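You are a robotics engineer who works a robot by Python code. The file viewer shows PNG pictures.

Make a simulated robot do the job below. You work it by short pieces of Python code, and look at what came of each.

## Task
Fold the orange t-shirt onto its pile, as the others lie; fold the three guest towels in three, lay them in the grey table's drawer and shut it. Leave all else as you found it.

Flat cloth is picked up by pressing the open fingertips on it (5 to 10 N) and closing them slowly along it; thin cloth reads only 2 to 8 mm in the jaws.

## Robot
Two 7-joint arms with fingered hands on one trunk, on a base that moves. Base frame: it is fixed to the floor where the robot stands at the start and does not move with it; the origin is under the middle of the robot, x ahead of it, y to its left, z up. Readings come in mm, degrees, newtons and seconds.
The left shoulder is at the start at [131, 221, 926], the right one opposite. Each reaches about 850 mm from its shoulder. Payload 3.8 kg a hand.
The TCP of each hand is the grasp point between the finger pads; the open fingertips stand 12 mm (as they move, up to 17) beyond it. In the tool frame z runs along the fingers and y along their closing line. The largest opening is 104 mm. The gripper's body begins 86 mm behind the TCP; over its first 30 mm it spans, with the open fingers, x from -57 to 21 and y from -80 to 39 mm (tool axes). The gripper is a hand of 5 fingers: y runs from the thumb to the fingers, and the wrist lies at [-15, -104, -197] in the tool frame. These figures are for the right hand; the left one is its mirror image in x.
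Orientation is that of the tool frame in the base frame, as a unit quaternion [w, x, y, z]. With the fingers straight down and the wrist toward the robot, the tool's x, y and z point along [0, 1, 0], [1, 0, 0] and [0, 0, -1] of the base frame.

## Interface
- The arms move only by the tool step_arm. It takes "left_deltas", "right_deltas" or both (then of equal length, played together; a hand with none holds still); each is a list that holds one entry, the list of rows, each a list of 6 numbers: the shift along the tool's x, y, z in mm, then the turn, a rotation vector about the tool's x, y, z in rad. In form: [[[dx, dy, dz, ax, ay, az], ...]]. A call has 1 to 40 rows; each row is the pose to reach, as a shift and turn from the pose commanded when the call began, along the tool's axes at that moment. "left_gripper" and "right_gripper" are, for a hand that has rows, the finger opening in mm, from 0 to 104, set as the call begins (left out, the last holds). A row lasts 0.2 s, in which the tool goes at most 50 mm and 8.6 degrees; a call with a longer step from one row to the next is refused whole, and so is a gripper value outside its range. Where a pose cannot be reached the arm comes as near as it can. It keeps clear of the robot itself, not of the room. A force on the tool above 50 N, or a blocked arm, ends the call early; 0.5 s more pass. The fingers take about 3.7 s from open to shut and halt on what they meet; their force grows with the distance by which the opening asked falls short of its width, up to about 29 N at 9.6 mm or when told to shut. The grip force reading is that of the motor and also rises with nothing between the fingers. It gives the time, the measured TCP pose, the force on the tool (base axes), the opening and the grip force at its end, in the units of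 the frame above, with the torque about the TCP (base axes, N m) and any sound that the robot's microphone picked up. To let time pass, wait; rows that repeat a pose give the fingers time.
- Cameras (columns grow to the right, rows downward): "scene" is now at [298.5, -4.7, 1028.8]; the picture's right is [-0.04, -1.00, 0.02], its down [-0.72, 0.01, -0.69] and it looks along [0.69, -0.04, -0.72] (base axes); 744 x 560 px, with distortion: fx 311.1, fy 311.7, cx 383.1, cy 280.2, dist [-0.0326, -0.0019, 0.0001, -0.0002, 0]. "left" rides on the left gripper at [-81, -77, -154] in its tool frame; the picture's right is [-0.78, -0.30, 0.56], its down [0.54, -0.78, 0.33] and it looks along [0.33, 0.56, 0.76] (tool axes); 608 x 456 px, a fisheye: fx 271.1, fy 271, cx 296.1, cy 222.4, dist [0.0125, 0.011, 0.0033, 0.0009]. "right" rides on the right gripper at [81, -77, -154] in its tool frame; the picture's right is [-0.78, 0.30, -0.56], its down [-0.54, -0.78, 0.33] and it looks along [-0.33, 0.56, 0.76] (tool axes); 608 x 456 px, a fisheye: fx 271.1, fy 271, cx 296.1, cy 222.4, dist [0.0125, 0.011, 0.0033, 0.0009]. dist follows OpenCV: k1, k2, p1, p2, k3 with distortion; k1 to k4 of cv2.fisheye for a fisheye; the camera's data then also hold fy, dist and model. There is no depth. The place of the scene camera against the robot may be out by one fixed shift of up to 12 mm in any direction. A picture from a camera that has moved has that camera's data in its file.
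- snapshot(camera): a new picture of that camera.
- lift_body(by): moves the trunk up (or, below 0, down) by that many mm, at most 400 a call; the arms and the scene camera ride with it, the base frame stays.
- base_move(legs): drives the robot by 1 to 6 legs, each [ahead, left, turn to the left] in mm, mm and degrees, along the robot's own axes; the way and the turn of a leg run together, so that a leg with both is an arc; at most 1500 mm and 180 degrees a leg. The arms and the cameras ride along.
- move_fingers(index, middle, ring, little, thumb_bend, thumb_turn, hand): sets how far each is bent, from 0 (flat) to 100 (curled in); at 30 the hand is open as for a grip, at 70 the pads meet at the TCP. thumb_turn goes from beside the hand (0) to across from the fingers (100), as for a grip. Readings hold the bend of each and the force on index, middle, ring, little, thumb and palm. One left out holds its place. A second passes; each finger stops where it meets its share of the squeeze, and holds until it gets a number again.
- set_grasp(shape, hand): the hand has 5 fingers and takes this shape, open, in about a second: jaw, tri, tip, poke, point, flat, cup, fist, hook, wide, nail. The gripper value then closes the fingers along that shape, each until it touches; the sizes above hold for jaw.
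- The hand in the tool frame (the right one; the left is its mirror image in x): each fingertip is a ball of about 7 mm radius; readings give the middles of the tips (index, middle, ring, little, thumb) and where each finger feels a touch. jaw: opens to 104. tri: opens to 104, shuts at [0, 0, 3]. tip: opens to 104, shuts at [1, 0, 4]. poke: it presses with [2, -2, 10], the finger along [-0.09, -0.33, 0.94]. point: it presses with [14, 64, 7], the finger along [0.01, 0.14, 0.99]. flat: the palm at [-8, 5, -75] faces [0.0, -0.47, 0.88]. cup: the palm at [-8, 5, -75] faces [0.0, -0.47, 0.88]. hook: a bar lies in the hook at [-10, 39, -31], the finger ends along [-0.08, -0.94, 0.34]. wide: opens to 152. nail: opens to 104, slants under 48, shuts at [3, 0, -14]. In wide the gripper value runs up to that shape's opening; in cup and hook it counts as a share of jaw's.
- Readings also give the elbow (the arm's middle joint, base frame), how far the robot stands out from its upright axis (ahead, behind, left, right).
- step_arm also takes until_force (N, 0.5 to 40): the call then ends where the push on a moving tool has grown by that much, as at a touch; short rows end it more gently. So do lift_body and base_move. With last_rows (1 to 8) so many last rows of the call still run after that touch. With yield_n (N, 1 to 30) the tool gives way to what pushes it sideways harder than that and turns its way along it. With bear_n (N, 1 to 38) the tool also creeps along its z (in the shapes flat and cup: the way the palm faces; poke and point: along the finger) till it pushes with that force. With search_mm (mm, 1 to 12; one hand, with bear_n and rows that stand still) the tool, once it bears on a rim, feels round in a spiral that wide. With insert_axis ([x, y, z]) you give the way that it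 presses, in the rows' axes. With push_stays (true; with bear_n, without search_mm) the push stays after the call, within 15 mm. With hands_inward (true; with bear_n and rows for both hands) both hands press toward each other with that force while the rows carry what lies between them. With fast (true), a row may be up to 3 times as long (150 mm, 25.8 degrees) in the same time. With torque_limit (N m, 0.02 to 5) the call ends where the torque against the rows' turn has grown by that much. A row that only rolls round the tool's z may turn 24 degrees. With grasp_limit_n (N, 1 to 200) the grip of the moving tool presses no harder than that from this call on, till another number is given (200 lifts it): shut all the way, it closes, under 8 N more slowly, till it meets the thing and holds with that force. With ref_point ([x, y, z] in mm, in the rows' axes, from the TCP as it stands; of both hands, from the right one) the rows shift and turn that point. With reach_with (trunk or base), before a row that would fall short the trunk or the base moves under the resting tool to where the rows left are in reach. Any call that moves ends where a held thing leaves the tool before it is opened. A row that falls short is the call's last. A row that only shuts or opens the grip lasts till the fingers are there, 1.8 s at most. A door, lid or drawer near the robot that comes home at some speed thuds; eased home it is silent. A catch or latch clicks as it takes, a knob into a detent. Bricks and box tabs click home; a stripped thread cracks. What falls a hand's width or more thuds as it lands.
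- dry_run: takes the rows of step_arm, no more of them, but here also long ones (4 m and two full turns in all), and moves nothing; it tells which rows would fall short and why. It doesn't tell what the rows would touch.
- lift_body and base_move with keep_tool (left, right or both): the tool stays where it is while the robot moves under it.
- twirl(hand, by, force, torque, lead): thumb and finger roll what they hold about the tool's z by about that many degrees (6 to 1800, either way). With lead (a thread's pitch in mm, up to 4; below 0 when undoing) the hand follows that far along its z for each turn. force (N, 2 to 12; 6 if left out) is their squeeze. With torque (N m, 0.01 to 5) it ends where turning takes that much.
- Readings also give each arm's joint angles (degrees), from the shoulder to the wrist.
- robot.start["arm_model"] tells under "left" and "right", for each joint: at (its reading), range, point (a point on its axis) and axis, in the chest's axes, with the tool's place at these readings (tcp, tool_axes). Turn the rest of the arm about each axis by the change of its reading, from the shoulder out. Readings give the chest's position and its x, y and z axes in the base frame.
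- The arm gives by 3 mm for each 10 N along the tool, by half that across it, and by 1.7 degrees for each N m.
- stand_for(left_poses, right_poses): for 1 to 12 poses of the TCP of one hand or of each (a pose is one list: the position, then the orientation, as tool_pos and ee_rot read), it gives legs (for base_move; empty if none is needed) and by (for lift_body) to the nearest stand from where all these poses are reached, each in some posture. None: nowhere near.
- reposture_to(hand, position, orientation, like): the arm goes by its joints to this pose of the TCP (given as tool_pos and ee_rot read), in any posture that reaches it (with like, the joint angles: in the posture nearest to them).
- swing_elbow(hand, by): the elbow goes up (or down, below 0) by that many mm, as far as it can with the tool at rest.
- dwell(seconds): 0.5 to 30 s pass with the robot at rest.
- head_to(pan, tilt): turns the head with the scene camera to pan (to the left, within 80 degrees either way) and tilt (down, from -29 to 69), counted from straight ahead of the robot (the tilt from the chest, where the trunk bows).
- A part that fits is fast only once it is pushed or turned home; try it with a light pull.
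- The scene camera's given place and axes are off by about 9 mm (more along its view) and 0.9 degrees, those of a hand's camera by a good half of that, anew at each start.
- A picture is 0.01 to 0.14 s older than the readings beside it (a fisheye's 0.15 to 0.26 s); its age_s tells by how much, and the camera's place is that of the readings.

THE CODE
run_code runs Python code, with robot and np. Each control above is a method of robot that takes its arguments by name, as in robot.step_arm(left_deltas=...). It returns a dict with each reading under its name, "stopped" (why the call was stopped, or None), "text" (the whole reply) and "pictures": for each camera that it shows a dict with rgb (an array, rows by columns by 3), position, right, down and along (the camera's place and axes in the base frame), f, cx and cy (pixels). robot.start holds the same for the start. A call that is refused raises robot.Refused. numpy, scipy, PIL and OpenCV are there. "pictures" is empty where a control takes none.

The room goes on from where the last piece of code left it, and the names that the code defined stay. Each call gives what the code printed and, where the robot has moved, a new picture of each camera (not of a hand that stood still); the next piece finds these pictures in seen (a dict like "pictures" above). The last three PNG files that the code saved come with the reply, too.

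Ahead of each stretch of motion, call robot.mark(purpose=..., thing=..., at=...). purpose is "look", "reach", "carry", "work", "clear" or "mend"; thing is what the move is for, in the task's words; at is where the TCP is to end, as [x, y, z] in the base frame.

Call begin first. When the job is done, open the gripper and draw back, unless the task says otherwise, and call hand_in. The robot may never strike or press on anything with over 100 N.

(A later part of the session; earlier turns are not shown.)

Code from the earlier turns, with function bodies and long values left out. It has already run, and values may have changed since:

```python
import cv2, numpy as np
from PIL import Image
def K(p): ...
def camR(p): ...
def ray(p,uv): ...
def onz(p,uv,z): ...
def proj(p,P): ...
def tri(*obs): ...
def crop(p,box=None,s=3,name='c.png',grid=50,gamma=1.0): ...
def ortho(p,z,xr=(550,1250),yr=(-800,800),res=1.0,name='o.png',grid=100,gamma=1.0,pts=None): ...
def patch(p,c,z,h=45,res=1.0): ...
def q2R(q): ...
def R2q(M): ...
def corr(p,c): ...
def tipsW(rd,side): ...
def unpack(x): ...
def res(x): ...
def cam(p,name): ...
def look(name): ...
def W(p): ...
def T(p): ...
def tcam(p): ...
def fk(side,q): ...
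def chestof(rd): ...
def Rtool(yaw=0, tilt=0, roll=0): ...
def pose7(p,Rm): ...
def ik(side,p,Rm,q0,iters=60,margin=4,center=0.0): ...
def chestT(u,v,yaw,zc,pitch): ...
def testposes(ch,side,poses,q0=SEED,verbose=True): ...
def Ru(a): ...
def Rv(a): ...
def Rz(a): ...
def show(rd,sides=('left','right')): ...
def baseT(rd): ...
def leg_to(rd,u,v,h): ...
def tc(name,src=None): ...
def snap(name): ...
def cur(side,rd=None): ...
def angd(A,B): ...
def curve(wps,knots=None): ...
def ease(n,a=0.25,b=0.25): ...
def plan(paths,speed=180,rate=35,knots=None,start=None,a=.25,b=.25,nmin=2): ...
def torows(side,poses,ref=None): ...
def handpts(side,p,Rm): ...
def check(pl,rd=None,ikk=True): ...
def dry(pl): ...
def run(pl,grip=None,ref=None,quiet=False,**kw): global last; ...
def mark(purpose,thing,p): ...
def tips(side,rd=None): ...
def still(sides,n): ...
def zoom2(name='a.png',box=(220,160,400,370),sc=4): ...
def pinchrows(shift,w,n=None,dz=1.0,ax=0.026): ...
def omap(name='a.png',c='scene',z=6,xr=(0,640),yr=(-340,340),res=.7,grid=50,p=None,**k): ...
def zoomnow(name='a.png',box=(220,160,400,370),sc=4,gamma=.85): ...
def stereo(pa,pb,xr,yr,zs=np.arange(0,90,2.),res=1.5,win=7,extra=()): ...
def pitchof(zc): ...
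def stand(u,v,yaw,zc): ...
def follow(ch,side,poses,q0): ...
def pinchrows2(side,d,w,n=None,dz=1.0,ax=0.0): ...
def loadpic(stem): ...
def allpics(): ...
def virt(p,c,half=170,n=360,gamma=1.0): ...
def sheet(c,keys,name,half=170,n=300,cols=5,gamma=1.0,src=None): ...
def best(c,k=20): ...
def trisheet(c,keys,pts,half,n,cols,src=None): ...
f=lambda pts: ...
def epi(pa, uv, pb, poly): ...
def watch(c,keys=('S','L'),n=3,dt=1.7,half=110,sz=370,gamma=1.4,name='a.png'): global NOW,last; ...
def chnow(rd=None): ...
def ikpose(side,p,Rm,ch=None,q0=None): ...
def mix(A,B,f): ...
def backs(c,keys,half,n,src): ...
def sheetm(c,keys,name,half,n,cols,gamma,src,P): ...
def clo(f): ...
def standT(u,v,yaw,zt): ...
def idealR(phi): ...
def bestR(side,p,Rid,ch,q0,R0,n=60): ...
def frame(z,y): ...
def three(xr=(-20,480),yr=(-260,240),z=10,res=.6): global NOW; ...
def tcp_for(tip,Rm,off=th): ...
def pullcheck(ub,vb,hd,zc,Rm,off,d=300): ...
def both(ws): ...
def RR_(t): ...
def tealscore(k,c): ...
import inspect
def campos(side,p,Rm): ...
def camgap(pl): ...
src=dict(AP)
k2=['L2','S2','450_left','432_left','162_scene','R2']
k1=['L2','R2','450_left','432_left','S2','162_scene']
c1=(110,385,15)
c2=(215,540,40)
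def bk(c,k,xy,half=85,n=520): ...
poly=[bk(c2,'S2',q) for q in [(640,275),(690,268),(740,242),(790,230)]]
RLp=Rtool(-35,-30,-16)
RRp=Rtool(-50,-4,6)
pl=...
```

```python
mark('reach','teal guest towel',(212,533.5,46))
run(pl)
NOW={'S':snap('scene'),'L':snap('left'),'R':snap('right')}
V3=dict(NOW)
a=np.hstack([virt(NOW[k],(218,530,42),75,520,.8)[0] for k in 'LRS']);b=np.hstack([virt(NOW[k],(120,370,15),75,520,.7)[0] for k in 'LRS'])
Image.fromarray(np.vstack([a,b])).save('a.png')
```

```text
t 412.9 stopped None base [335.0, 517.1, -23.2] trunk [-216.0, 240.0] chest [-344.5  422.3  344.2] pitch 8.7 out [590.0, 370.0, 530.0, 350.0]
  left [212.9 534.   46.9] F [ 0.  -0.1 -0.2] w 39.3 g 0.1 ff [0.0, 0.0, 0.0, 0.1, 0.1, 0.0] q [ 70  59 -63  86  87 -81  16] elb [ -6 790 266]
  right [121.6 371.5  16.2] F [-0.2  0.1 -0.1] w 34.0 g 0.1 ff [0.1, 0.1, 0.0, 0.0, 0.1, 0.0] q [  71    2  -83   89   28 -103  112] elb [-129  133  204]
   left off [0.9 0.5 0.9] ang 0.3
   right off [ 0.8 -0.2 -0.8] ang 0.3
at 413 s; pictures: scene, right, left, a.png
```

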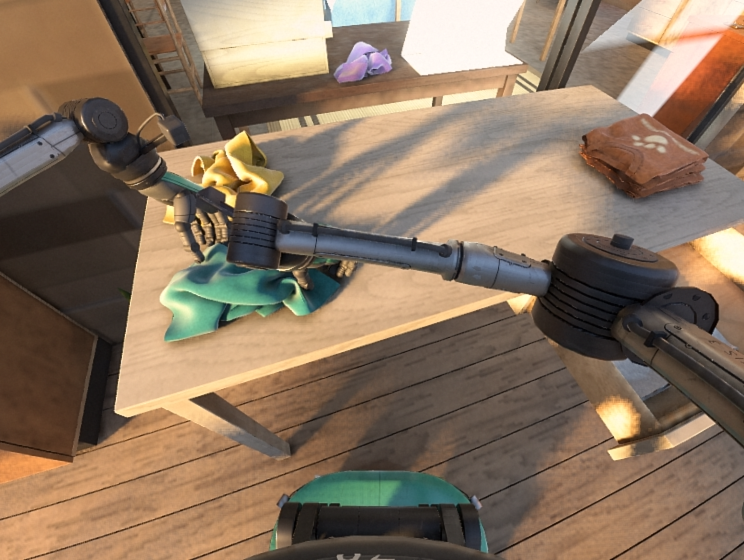

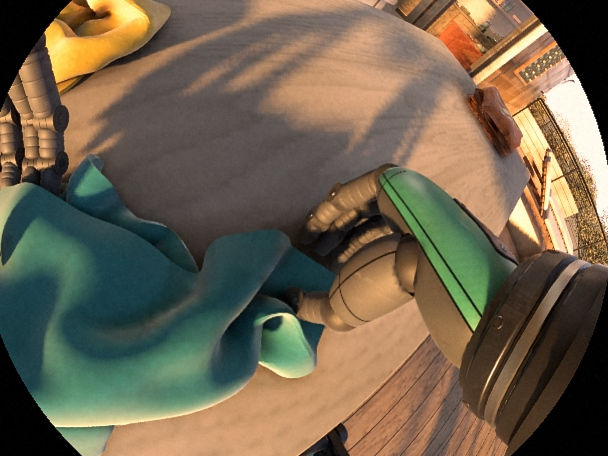

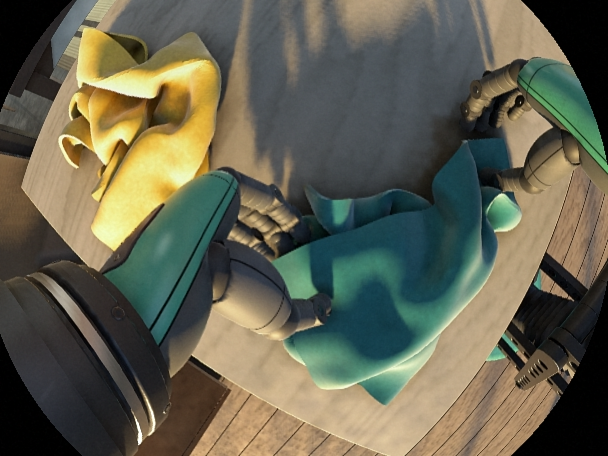

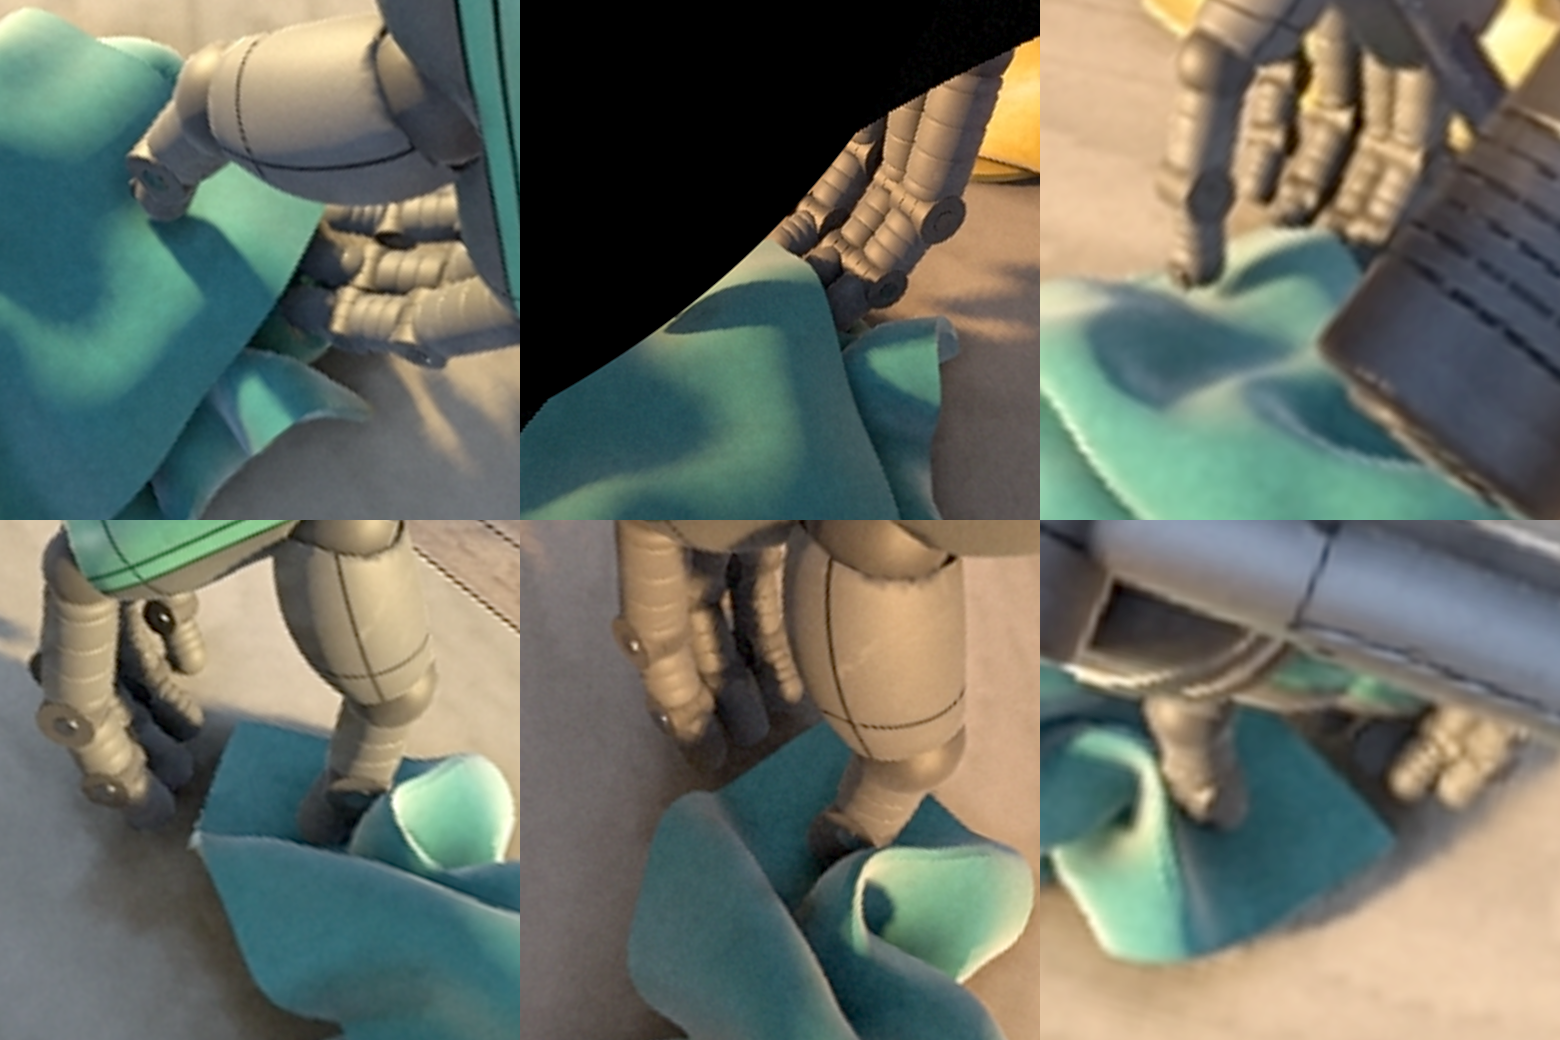

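```python
c=(120,370,15)
print('corner',trisheet(c,['L','R','S'],[(239,202),(1395,325)],75,520,3,NOW))
print(np.array(tips('right')).round())
print('idx',trisheet(c,['L','R','S'],[(150,287),(700,228)],75,520,3,NOW))
bL=virt(NOW['L'],c,75,520)[1];bR=virt(NOW['R'],c,75,520)[1];bS=virt(NOW['S'],c,75,520)[1]
poly=[bS(*q) for q in [(355,325),(290,250),(235,192)]]
for q in [(225,240),(205,285)]: print(epi(NOW['L'],bL(*q),NOW['S'],poly))
for q in [(290,215),(240,245),(200,272)]: print(epi(NOW['R'],bR(*q),NOW['S'],poly))
```

```text
corner (array([106. , 341.7,   2.4]), [1.1, 1.1])
[[141. 357.  11.]
 [128. 346.   9.]
 [116. 336.  10.]
 [105. 324.  23.]
 [106. 391.  15.]]
idx (array([144.7, 345.9,  -4. ]), [1.1, 1.1])
(array([115.9, 345.9,  -4.4]), [0.0, 0.0])
(array([132.6, 359.4,   0.5]), [0.0, 0.0])
(array([108.2, 342.6,  -2.2]), [0.4, 0.4])
(array([125.1, 348.6, -10.3]), [0.0, 0.0])
(array([139.4, 352.6, -20. ]), [0.0, 0.0])
at 413 s; pictures: none, as the robot has not moved
```

```python
mark('work','teal guest towel',(119,375,15))
rl=pinchrows2('left',(-3.3,2.3,0),39,n=9,dz=0);rr=pinchrows2('right',(-2.5,3.2,-2.5),34,n=9,dz=0)
last=robot.step_arm(left_deltas=[rl],right_deltas=[rr],left_gripper=0,right_gripper=0);show(last,('left','right'))
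NOW={'S':snap('scene'),'L':snap('left'),'R':snap('right')}
a=np.hstack([virt(NOW[k],(212,534,45),75,520,.8)[0] for k in 'LRS']);b=np.hstack([virt(NOW[k],(120,370,15),75,520,.7)[0] for k in 'LRS'])
Image.fromarray(np.vstack([a,b])).save('a.png')
```

```text
t 416.9 stopped None base [335.0, 517.1, -23.2] trunk [-216.0, 240.0] chest [-344.7  422.2  344.3] pitch 8.7 out [580.0, 370.0, 530.0, 350.0]
  left [209.6 535.6  46.4] F [0.5 0.  0.1] w 0.0 g 29.3 ff [0.1, 0.0, 0.0, 0.0, 0.0, 0.1] q [ 69  60 -63  87  87 -81  16] elb [ -9 792 267]
  right [119.1 374.6  14.5] F [ 0.3 -0.4  2.3] w 0.0 g 28.9 ff [0.0, 0.0, 0.1, 0.0, 0.1, 0.1] q [  70    1  -83   89   28 -103  112] elb [-129  136  202]
at 417 s; pictures: scene, right, left, a.png
```

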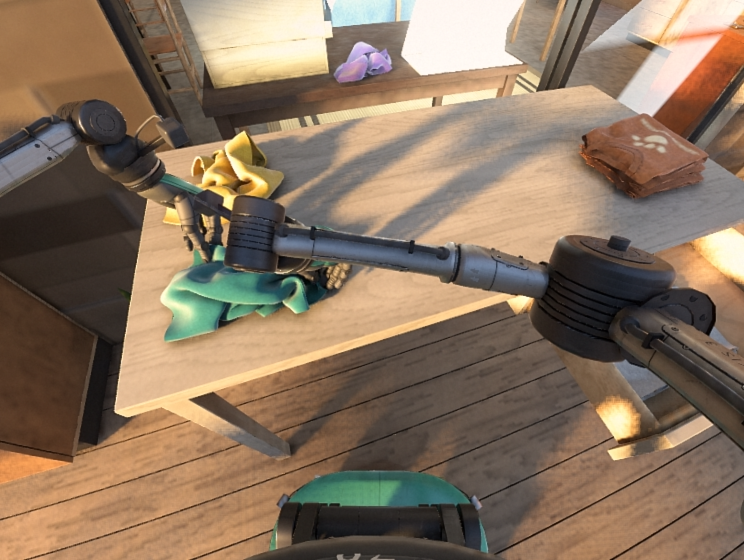

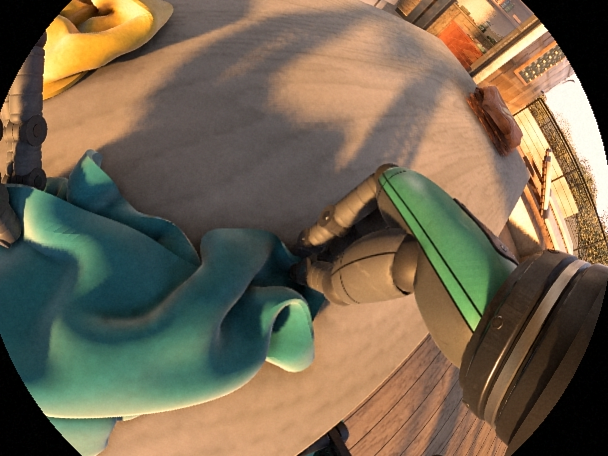

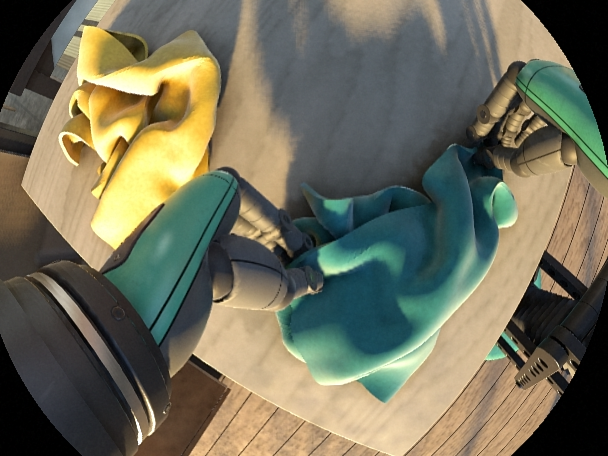

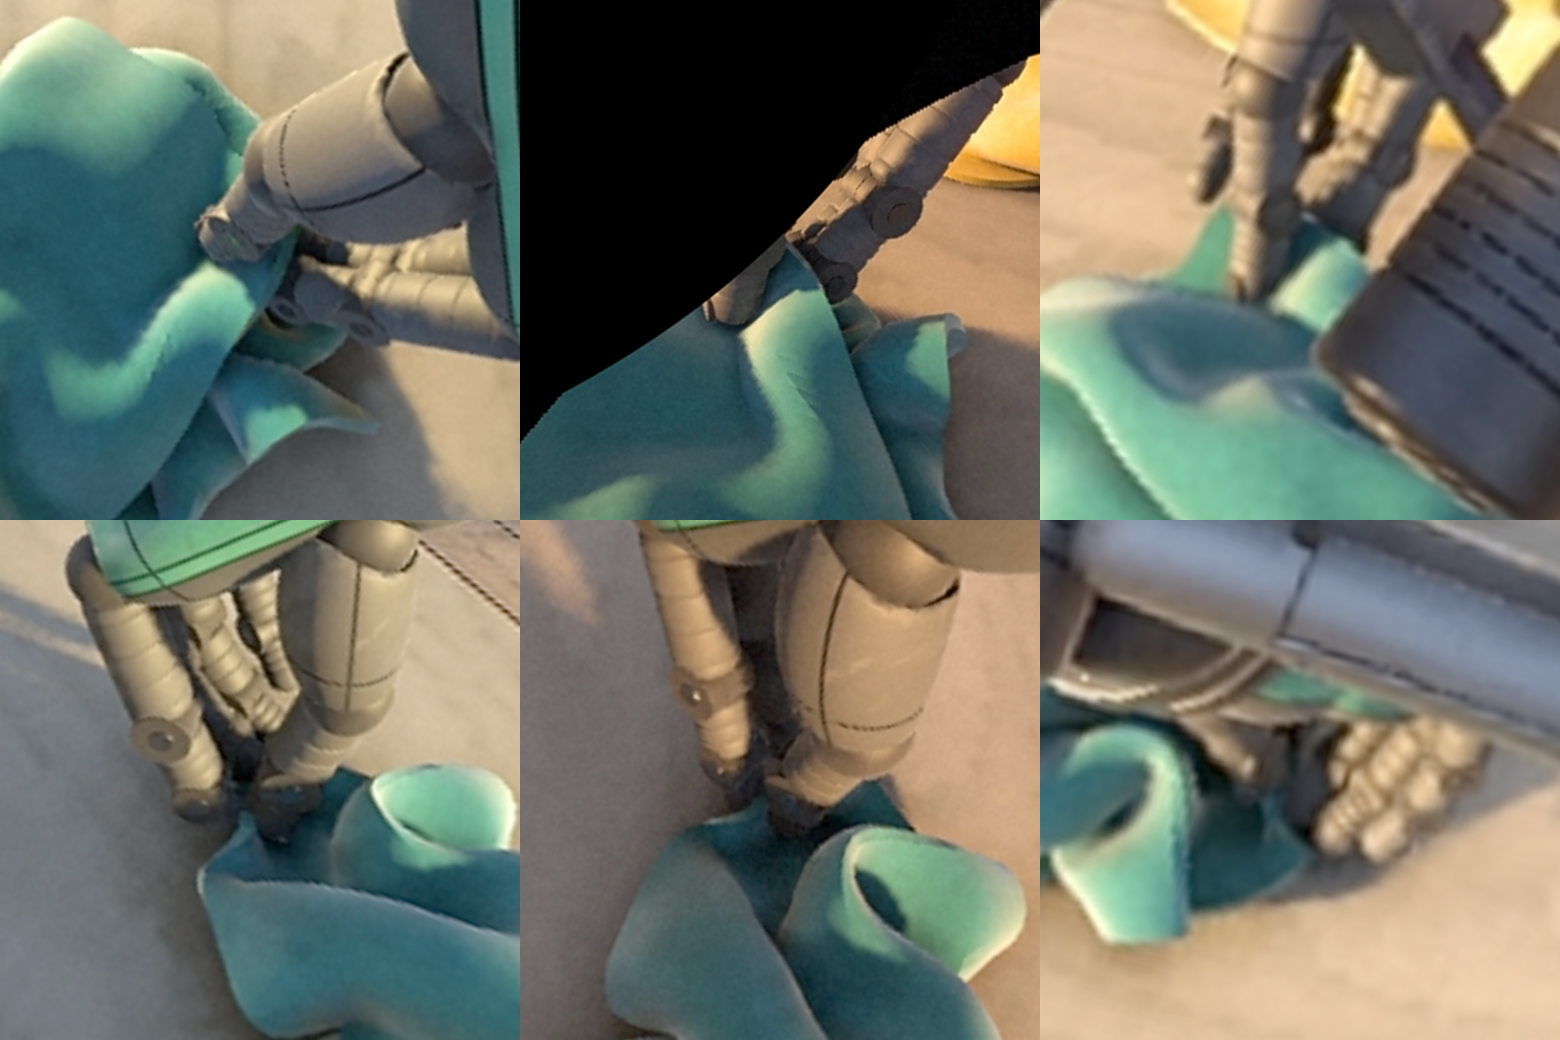

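```python
def pair(cu,cv,z,yaw,sp,tilt=0,roll=0,dz=0,toe=0):
    x=Rz(yaw)@np.array([0,1.,0]);c=np.array([cu,cv,z],float)
    return (c+x*sp/2+[0,0,dz/2],Rtool(yaw+toe,tilt,-roll)),(c-x*sp/2-[0,0,dz/2],Rtool(yaw-toe,tilt,roll))
def pairs(L):
    P=[pair(*a) if not isinstance(a,dict) else pair(**a) for a in L];return {'left':[p[0] for p in P],'right':[p[1] for p in P]}
w={'left':[((207,539,100),Rtool(-33,-18,-14)),pair(150,435,190,-26,215,5,10)[0]],'right':[((116,368,80),Rtool(-40,0,9)),pair(150,435,190,-26,215,5,10)[1]]}
pl=plan(w,speed=130,rate=30)
check(pl);print([round(np.linalg.norm(campos('left',*a)-campos('right',*b))) for a,b in zip(pl['left'],pl['right'])])
mark('carry','teal guest towel',(150,435,190))
run(pl)
NOW={'S':snap('scene'),'L':snap('left'),'R':snap('right')}
zoomnow('a.png')
```

```text
left rows 9 body zmin 53 ikerr 0 elbow zmin 270 qend [ 69  88 -54 124  78 -55  36]
right rows 9 body zmin 63 ikerr 0 elbow zmin 205 qend [  84   17  -72  115   38 -103   92]
[98, 98, 99, 99, 98, 99, 103, 107, 109]
t 419.2 stopped None base [335.0, 517.1, -23.2] trunk [-216.0, 240.0] chest [-344.4  422.2  344.4] pitch 8.7 out [530.0, 370.0, 580.0, 350.0]
  left [196.9 532.5 190.7] F [-0.1  0.7 -1. ] w 0.0 g 29.1 ff [0.0, 0.0, 0.0, 0.0, 0.0, 0.1] q [ 68  88 -52 124  79 -55  36] elb [-103  880  337]
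  right [102.3 338.1 189.4] F [-0.1  0.2 -0.4] w 0.0 g 28.9 ff [0.0, 0.0, 0.1, 0.0, 0.0, 0.1] q [  83   17  -72  115   38 -103   92] elb [-137   52  271]
   left off [-0.3  0.9  0.7] ang 0.2
   right off [-0.5 -0.3 -0.6] ang 0.4
at 420 s; pictures: scene, right, left, a.png
```

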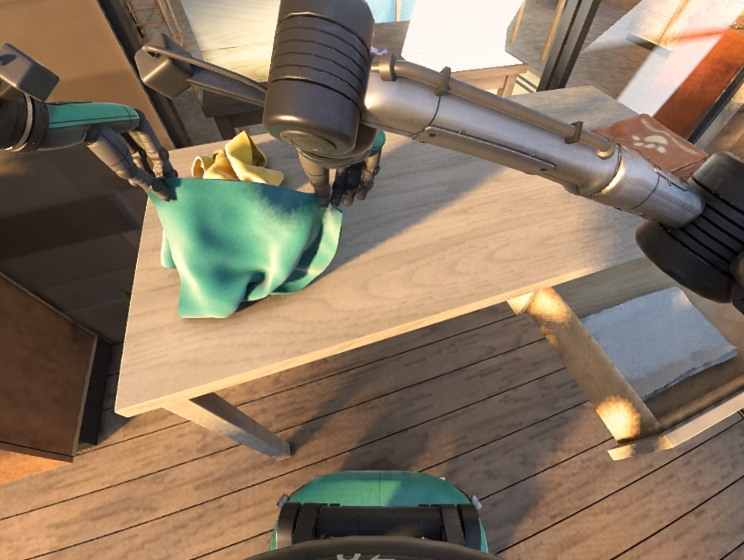

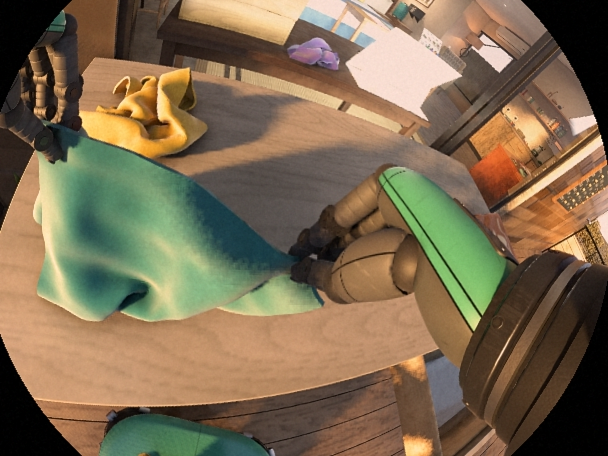

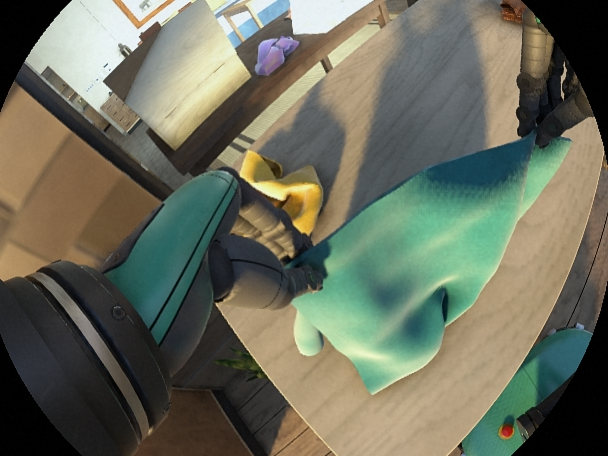

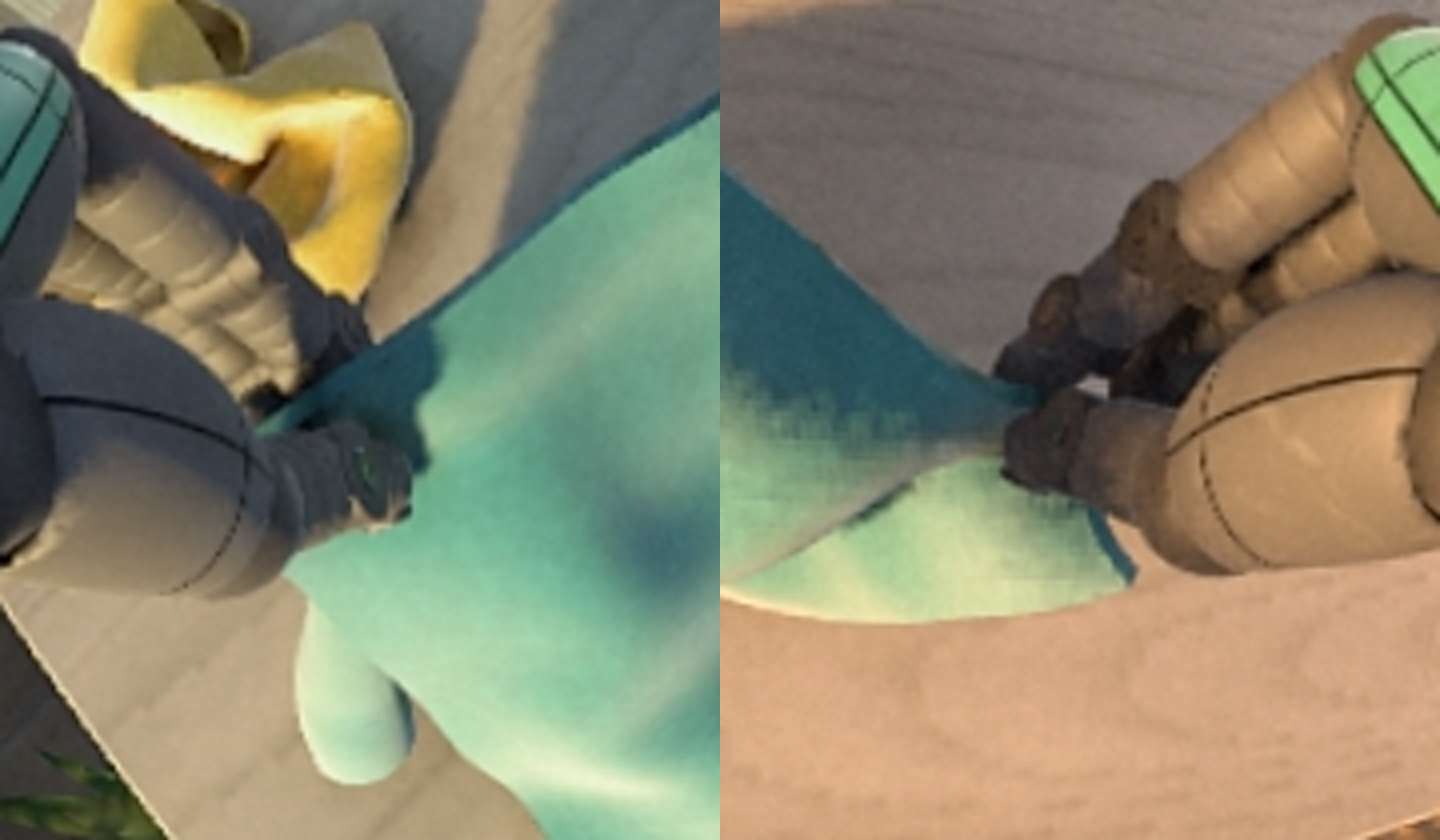

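```python
print(baseT(last))
def zpath(vc,sp=225,t=(35,25,20,-5,25),roll=5,yaw=0):
    K=[(-235,vc,505,yaw,sp,t[0],roll),(-235,vc,360,yaw,sp,t[1],roll),(-55,vc,190,yaw,sp,t[2],roll),(-225,vc,25,yaw,sp,t[3],roll),(-65,vc,-112,yaw,sp,t[4],0)]
    w=pairs(K);out={}
    for sd in w:
        L=[]
        for (a,Ra),(b,Rb) in zip(w[sd][:-1],w[sd][1:]):
            for f in np.linspace(0,1,5)[:-1]: L.append((a+(b-a)*f,mix(Ra,Rb,f)))
        out[sd]=L+[w[sd][-1]]
    return out
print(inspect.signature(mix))
Z=zpath(-262)
qL=last['left_joint angles'];qR=last['right_joint angles']
for bu in (-550,-620,-690):
  for bv in (-75,-170,-262):
    ch=standT(bu,bv,0,344);o=[]
    for sd,q in (('left',qL),('right',qR)):
        e0,q0,_=ikpose(sd,*Z[sd][0],ch,q)
        we,mg,Q,El=follow(ch,sd,Z[sd],q0);o.append((round(we),round(mg.min()),int(mg.argmin()),round(np.abs(np.diff(Q,axis=0)).sum())))
    print(bu,bv,o)
```

```text
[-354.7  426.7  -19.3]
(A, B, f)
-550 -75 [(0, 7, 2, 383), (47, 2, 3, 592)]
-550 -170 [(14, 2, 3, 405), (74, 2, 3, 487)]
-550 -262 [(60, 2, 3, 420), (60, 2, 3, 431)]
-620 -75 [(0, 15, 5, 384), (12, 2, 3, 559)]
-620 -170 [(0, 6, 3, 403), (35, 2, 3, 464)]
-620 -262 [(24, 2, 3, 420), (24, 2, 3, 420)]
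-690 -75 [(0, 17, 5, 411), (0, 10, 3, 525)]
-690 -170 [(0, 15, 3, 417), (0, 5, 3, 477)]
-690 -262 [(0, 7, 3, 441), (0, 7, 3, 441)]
at 420 s; pictures: none, as the robot has not moved
```

```python
for bu in (-620,-650,-680):
  for t in [(35,25,20,-5,25),(20,5,20,-10,25),(10,0,15,-15,25),(30,0,25,0,25)]:
    Z=zpath(-262,t=t)
    ch=standT(bu,-262,0,344);o=[]
    for sd,q in (('left',qL),('right',qR)):
        e0,q0,_=ikpose(sd,*Z[sd][0],ch,q)
        we,mg,Q,El=follow(ch,sd,Z[sd],q0);o.append((round(we),round(mg.min()),int(mg.argmin()),round(np.abs(np.diff(Q,axis=0)).sum())))
    print(bu,t,o, Q[:,3].round().astype(int), Q[:,5].round().astype(int))
```

```text
-620 (35, 25, 20, -5, 25) [(24, 2, 3, 420), (24, 2, 3, 420)] [132 136 140 142 142 142 139 131 121 126 130 134 135 128 119 108  95] [-97 -96 -95 -94 -94 -86 -79 -73 -66 -69 -70 -71 -71 -68 -65 -63 -60]
-620 (20, 5, 20, -10, 25) [(0, 11, 3, 442), (0, 11, 3, 442)] [119 123 127 130 132 133 132 127 121 125 129 131 133 127 119 108  95] [-100  -99  -98  -96  -95  -88  -80  -73  -66  -68  -70  -70  -70  -67  -64  -62  -60]
-620 (10, 0, 15, -15, 25) [(0, 13, 5, 451), (0, 13, 5, 451)] [111 116 121 125 128 129 128 124 118 122 126 128 129 125 118 108  95] [-102 -101  -99  -96  -94  -87  -80  -73  -65  -67  -69  -69  -69  -65  -63  -62  -61]
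-620 (30, 0, 25, 0, 25) [(0, 6, 3, 431), (0, 6, 3, 431)] [128 128 129 129 128 131 132 129 123 129 133 136 138 130 120 108  95] [-98 -99 -99 -98 -98 -90 -82 -74 -67 -69 -71 -72 -72 -69 -66 -63 -60]
-650 (35, 25, 20, -5, 25) [(4, 2, 3, 433), (4, 2, 3, 432)] [129 133 137 140 142 139 133 124 114 120 124 128 130 123 114 103  88] [-96 -95 -94 -93 -91 -85 -78 -72 -65 -67 -69 -70 -70 -66 -62 -59 -55]
-650 (20, 5, 20, -10, 25) [(0, 16, 3, 440), (0, 16, 3, 440)] [116 119 123 125 127 128 126 121 114 119 123 125 127 121 113 102  88] [-98 -98 -97 -95 -94 -86 -78 -71 -63 -66 -68 -69 -69 -65 -61 -58 -56]
-650 (10, 0, 15, -15, 25) [(0, 14, 5, 451), (0, 14, 5, 451)] [107 112 116 120 123 124 122 117 111 115 119 122 123 119 112 102  88] [-101  -99  -97  -95  -93  -86  -78  -71  -63  -66  -67  -68  -68  -63  -60  -58  -56]
-650 (30, 0, 25, 0, 25) [(0, 12, 3, 430), (0, 12, 3, 430)] [124 125 125 124 123 126 126 123 117 122 127 130 132 124 114 103  88] [-96 -97 -97 -97 -97 -88 -80 -72 -64 -66 -68 -70 -70 -66 -63 -59 -56]
-680 (35, 25, 20, -5, 25) [(0, 6, 3, 439), (0, 6, 3, 439)] [125 129 133 136 138 134 127 118 107 113 118 121 124 117 108  96  81] [-94 -93 -92 -91 -90 -83 -77 -70 -63 -66 -68 -69 -69 -64 -60 -55 -51]
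-680 (20, 5, 20, -10, 25) [(0, 17, 5, 442), (0, 18, 5, 442)] [112 115 118 120 122 122 119 114 107 112 116 119 120 115 107  96  81] [-97 -96 -95 -94 -92 -85 -77 -69 -61 -64 -66 -67 -67 -63 -58 -55 -51]
-680 (10, 0, 15, -15, 25) [(0, 16, 5, 453), (0, 15, 5, 453)] [103 107 111 115 118 118 115 111 103 108 112 115 117 112 106  96  81] [-100  -98  -97  -95  -93  -85  -77  -69  -61  -64  -66  -67  -67  -62  -57  -54  -51]
-680 (30, 0, 25, 0, 25) [(0, 17, 5, 434), (0, 17, 3, 434)] [121 121 120 119 118 120 119 116 110 116 120 124 127 118 108  96  81] [-94 -95 -96 -96 -96 -87 -78 -69 -61 -64 -66 -67 -68 -64 -60 -55 -51]
at 420 s; pictures: none, as the robot has not moved
```

```python
b=baseT(last);hc=np.array(b[:2])+(Rz(b[2])@np.array([415,0,0.]))[:2];print(hc)
pl=plan(pairs([(112,385,360,-22,218,10,7),(hc[0],hc[1],515,b[2],220,15,5)]),speed=190,rate=30,b=.35)
check(pl);print(camgap(pl))
mark('carry','teal guest towel',(hc[0],hc[1],515))
run(pl)
NOW={'S':snap('scene'),'L':snap('left'),'R':snap('right')}
V4=dict(NOW)
zoomnow('a.png')
```

```text
[ 37.  289.7]
left rows 14 body zmin 242 ikerr 0 elbow zmin 335 qend [ 121   38  -49  110   76 -114   63]
right rows 14 body zmin 241 ikerr 0 elbow zmin 275 qend [ 121   37  -49  109   76 -114   63]
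85.46042767541584
t 423.9 stopped None base [335.0, 517.1, -23.2] trunk [-216.0, 240.0] chest [-344.9  422.   344.6] pitch 8.7 out [450.0, 370.0, 480.0, 480.0]
  left [ 72.8 393.1 514.2] F [-0.   0.6 -0.8] w 0.0 g 29.0 ff [0.0, 0.0, 0.0, 0.0, 0.0, 0.0] q [ 134   44  -64  110   85 -104   65] elb [ -4 733 480]
  right [  0.3 187.3 515. ] F [-0.6  0.5 -0.6] w 0.0 g 29.1 ff [0.1, 0.1, 0.0, 0.0, 0.0, 0.0] q [ 136   44  -66  109   86 -103   66] elb [-276  -31  486]
   left off [-0.5 -0.5 -0.8] ang 0.4
   right off [-0.4  1.4  0. ] ang 0.3
at 425 s; pictures: scene, right, left, a.png
```

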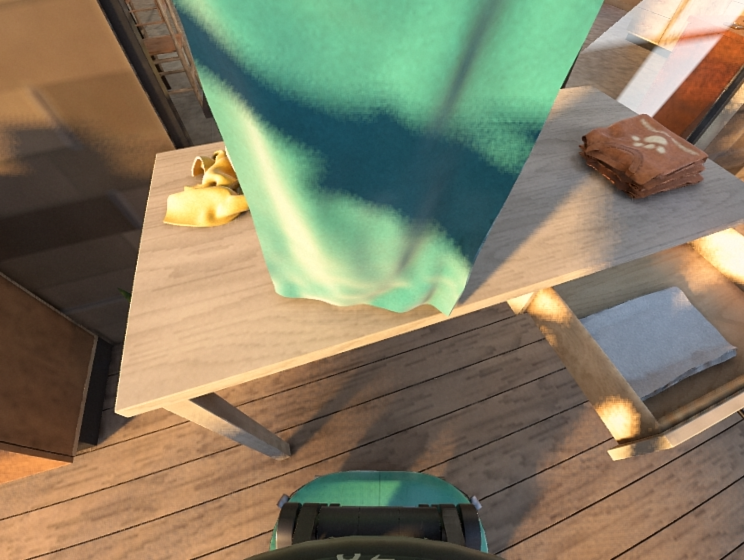

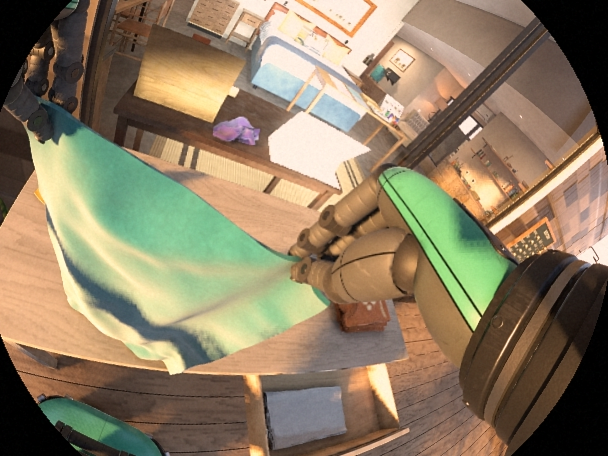

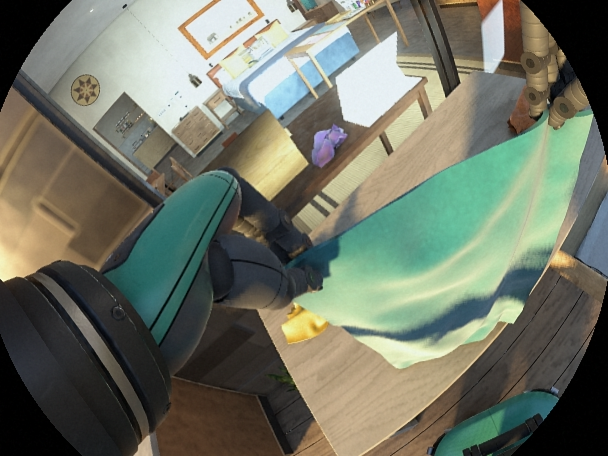

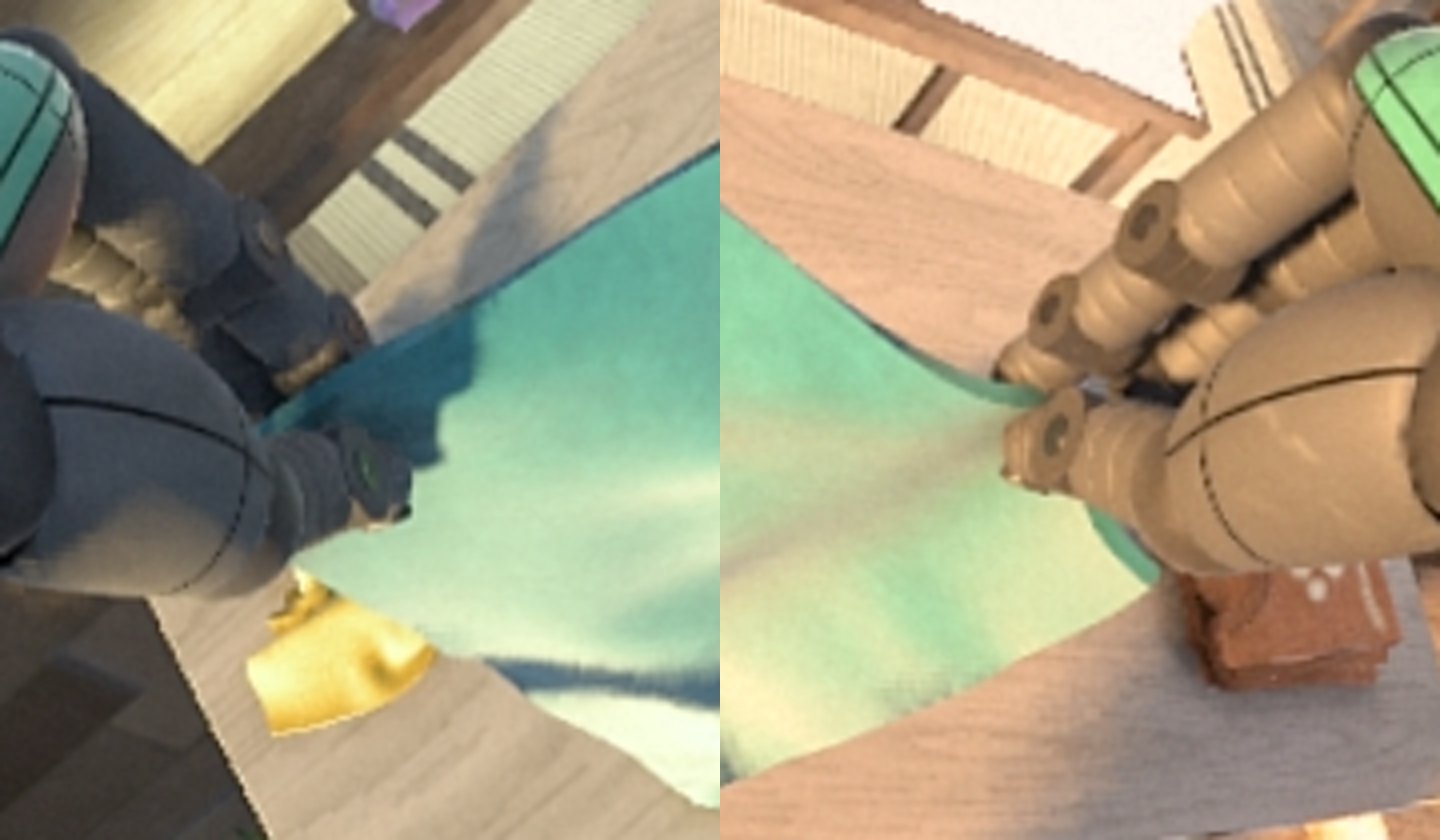

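```python
NOW={'S':snap('scene'),'L':snap('left'),'R':snap('right')}
cb=(45,300,20)
sheet(cb,['S','L','R'],'a.png',200,640,3,1.0,NOW)
```

```text
at 427 s; pictures: a.png
```

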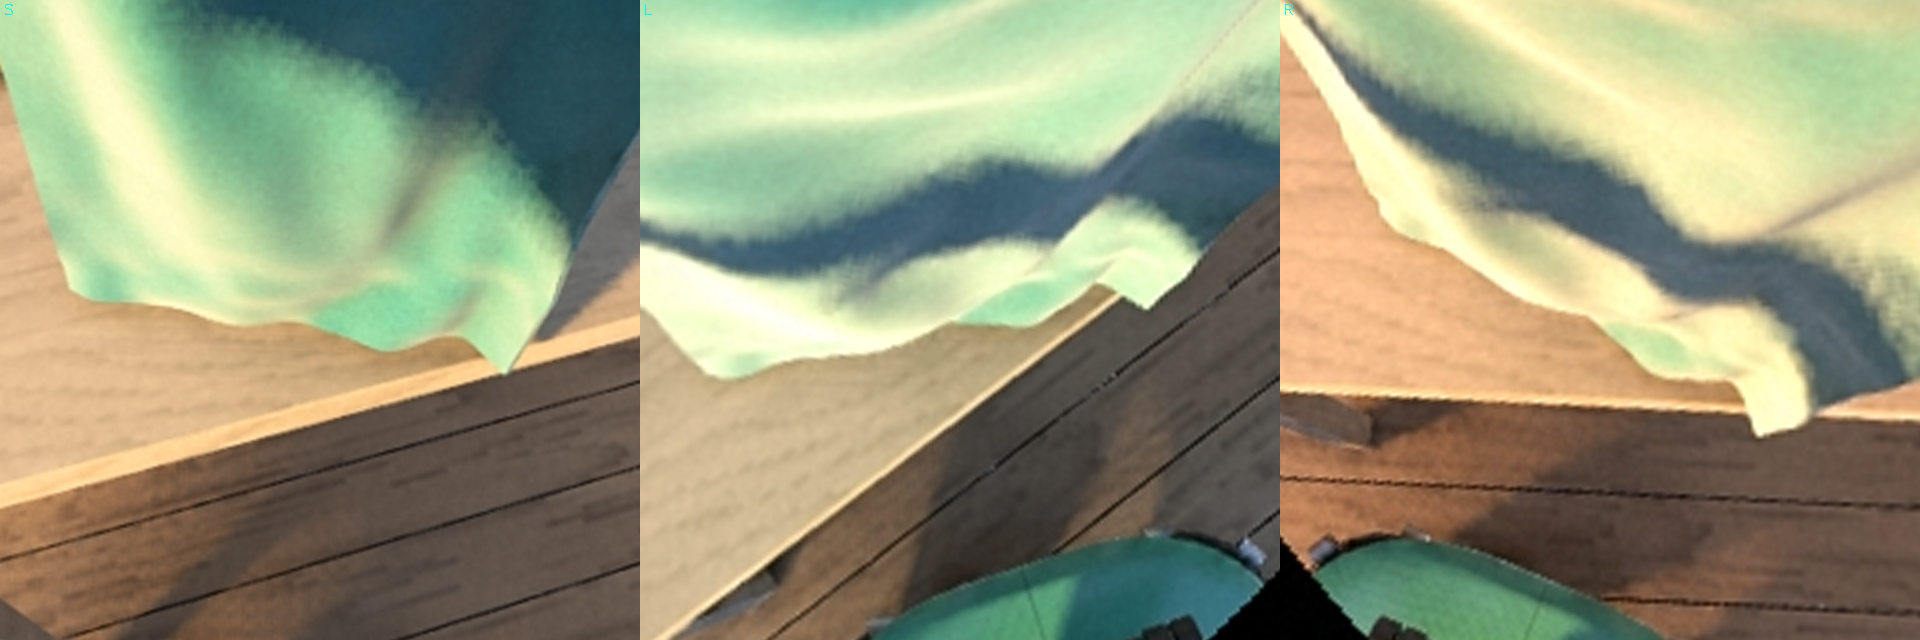

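```python
ks=['S','L','R']
mid=(cur('left')[0]+cur('right')[0])/2
def rel(X): return (Rz(19.3)@(X-mid)).round()
for nm,pts in [('BR',[(505,374),(1147,310),(1760,438)]),('BL',[(70,288),(722,379),(1392,226)]),('notch',[(460,335),(1100,283),(1730,380)]),('m',[(388,351),(1020,327),(1655,372)]),('m2',[(305,323),(950,322),(1590,316)])]:
    X,e=trisheet(cb,ks,pts,200,640,3,NOW);print(nm,X.round(),e,rel(X))
sheet(mid+[0,0,-60],['L','R'],'a.png',170,700,2,1.0,NOW)
```

```text
BR [-21. 199.  11.] [2.0, 0.9, 2.9] [ -24. -105. -504.]
BL [ 97. 438.  38.] [6.0, 1.8, 6.9] [   8.  159. -477.]
notch [ 11. 217.  16.] [1.9, 2.4, 0.5] [   0.  -78. -498.]
m [ 18. 265.   6.] [2.8, 5.2, 3.1] [  -9.  -29. -509.]
m2 [ 48. 307.  14.] [1.9, 1.6, 0.4] [   6.   19. -500.]
at 427 s; pictures: a.png
```

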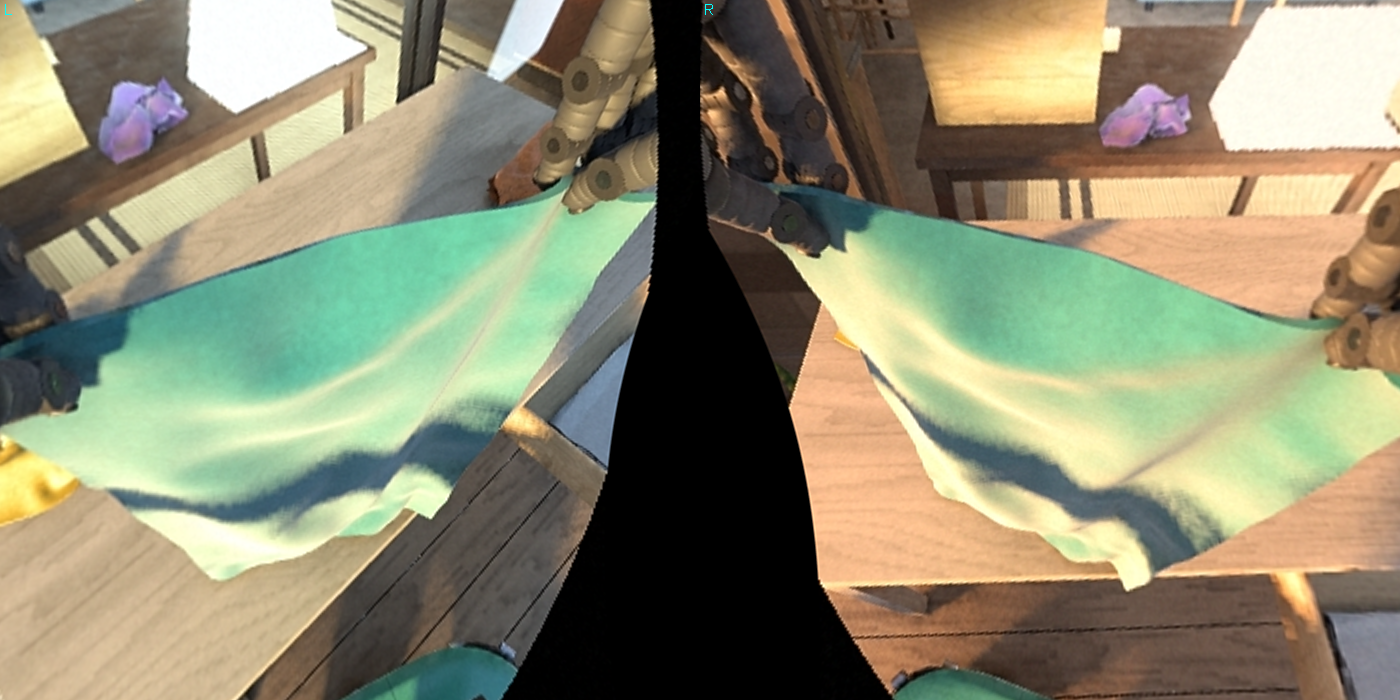

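```python
AP=allpics()
print(T(np.array([0,0,0.])))
for c in [(-950,250,-799),(-1020,-100,-799),(-1020,-480,-799)]:
    print(c,best(c,8))
ks=best((-980,100,-799),6)+best((-1020,-420,-799),6)
ims=[]
for i,k in enumerate(ks):
    p=AP[k];im=p['rgb'].copy()
    for X in [(-850,500,-799),(-950,300,-799),(-1020,0,-799),(-1020,-262,-799),(-1020,-540,-799),(-640,-540,-799),(-405,-540,-799)]:
        uv=proj(p,X)[0];cv2.circle(im,(int(uv[0]),int(uv[1])),4,(255,0,0),2)
    im=cv2.resize(im,(456,342));cv2.putText(im,k,(3,14),0,.5,(0,255,255),1);ims.append(im)
while len(ims)%4: ims.append(ims[0]*0)
Image.fromarray(np.vstack([np.hstack(ims[i:i+4]) for i in range(0,len(ims),4)])).save('a.png')
```

```text
[-653.6 -112.  -799. ]
(-950, 250, -799) ['545_left', '319_right', '293_right', '312_right', '305_right', '326_right']
(-1020, -100, -799) ['318_left', '319_right', '312_right', '293_right', '305_right', '545_left']
(-1020, -480, -799) ['319_right', '312_right', '293_right', '305_right', '292_left', '318_left', '124_left', '304_left']
at 427 s; pictures: a.png
```

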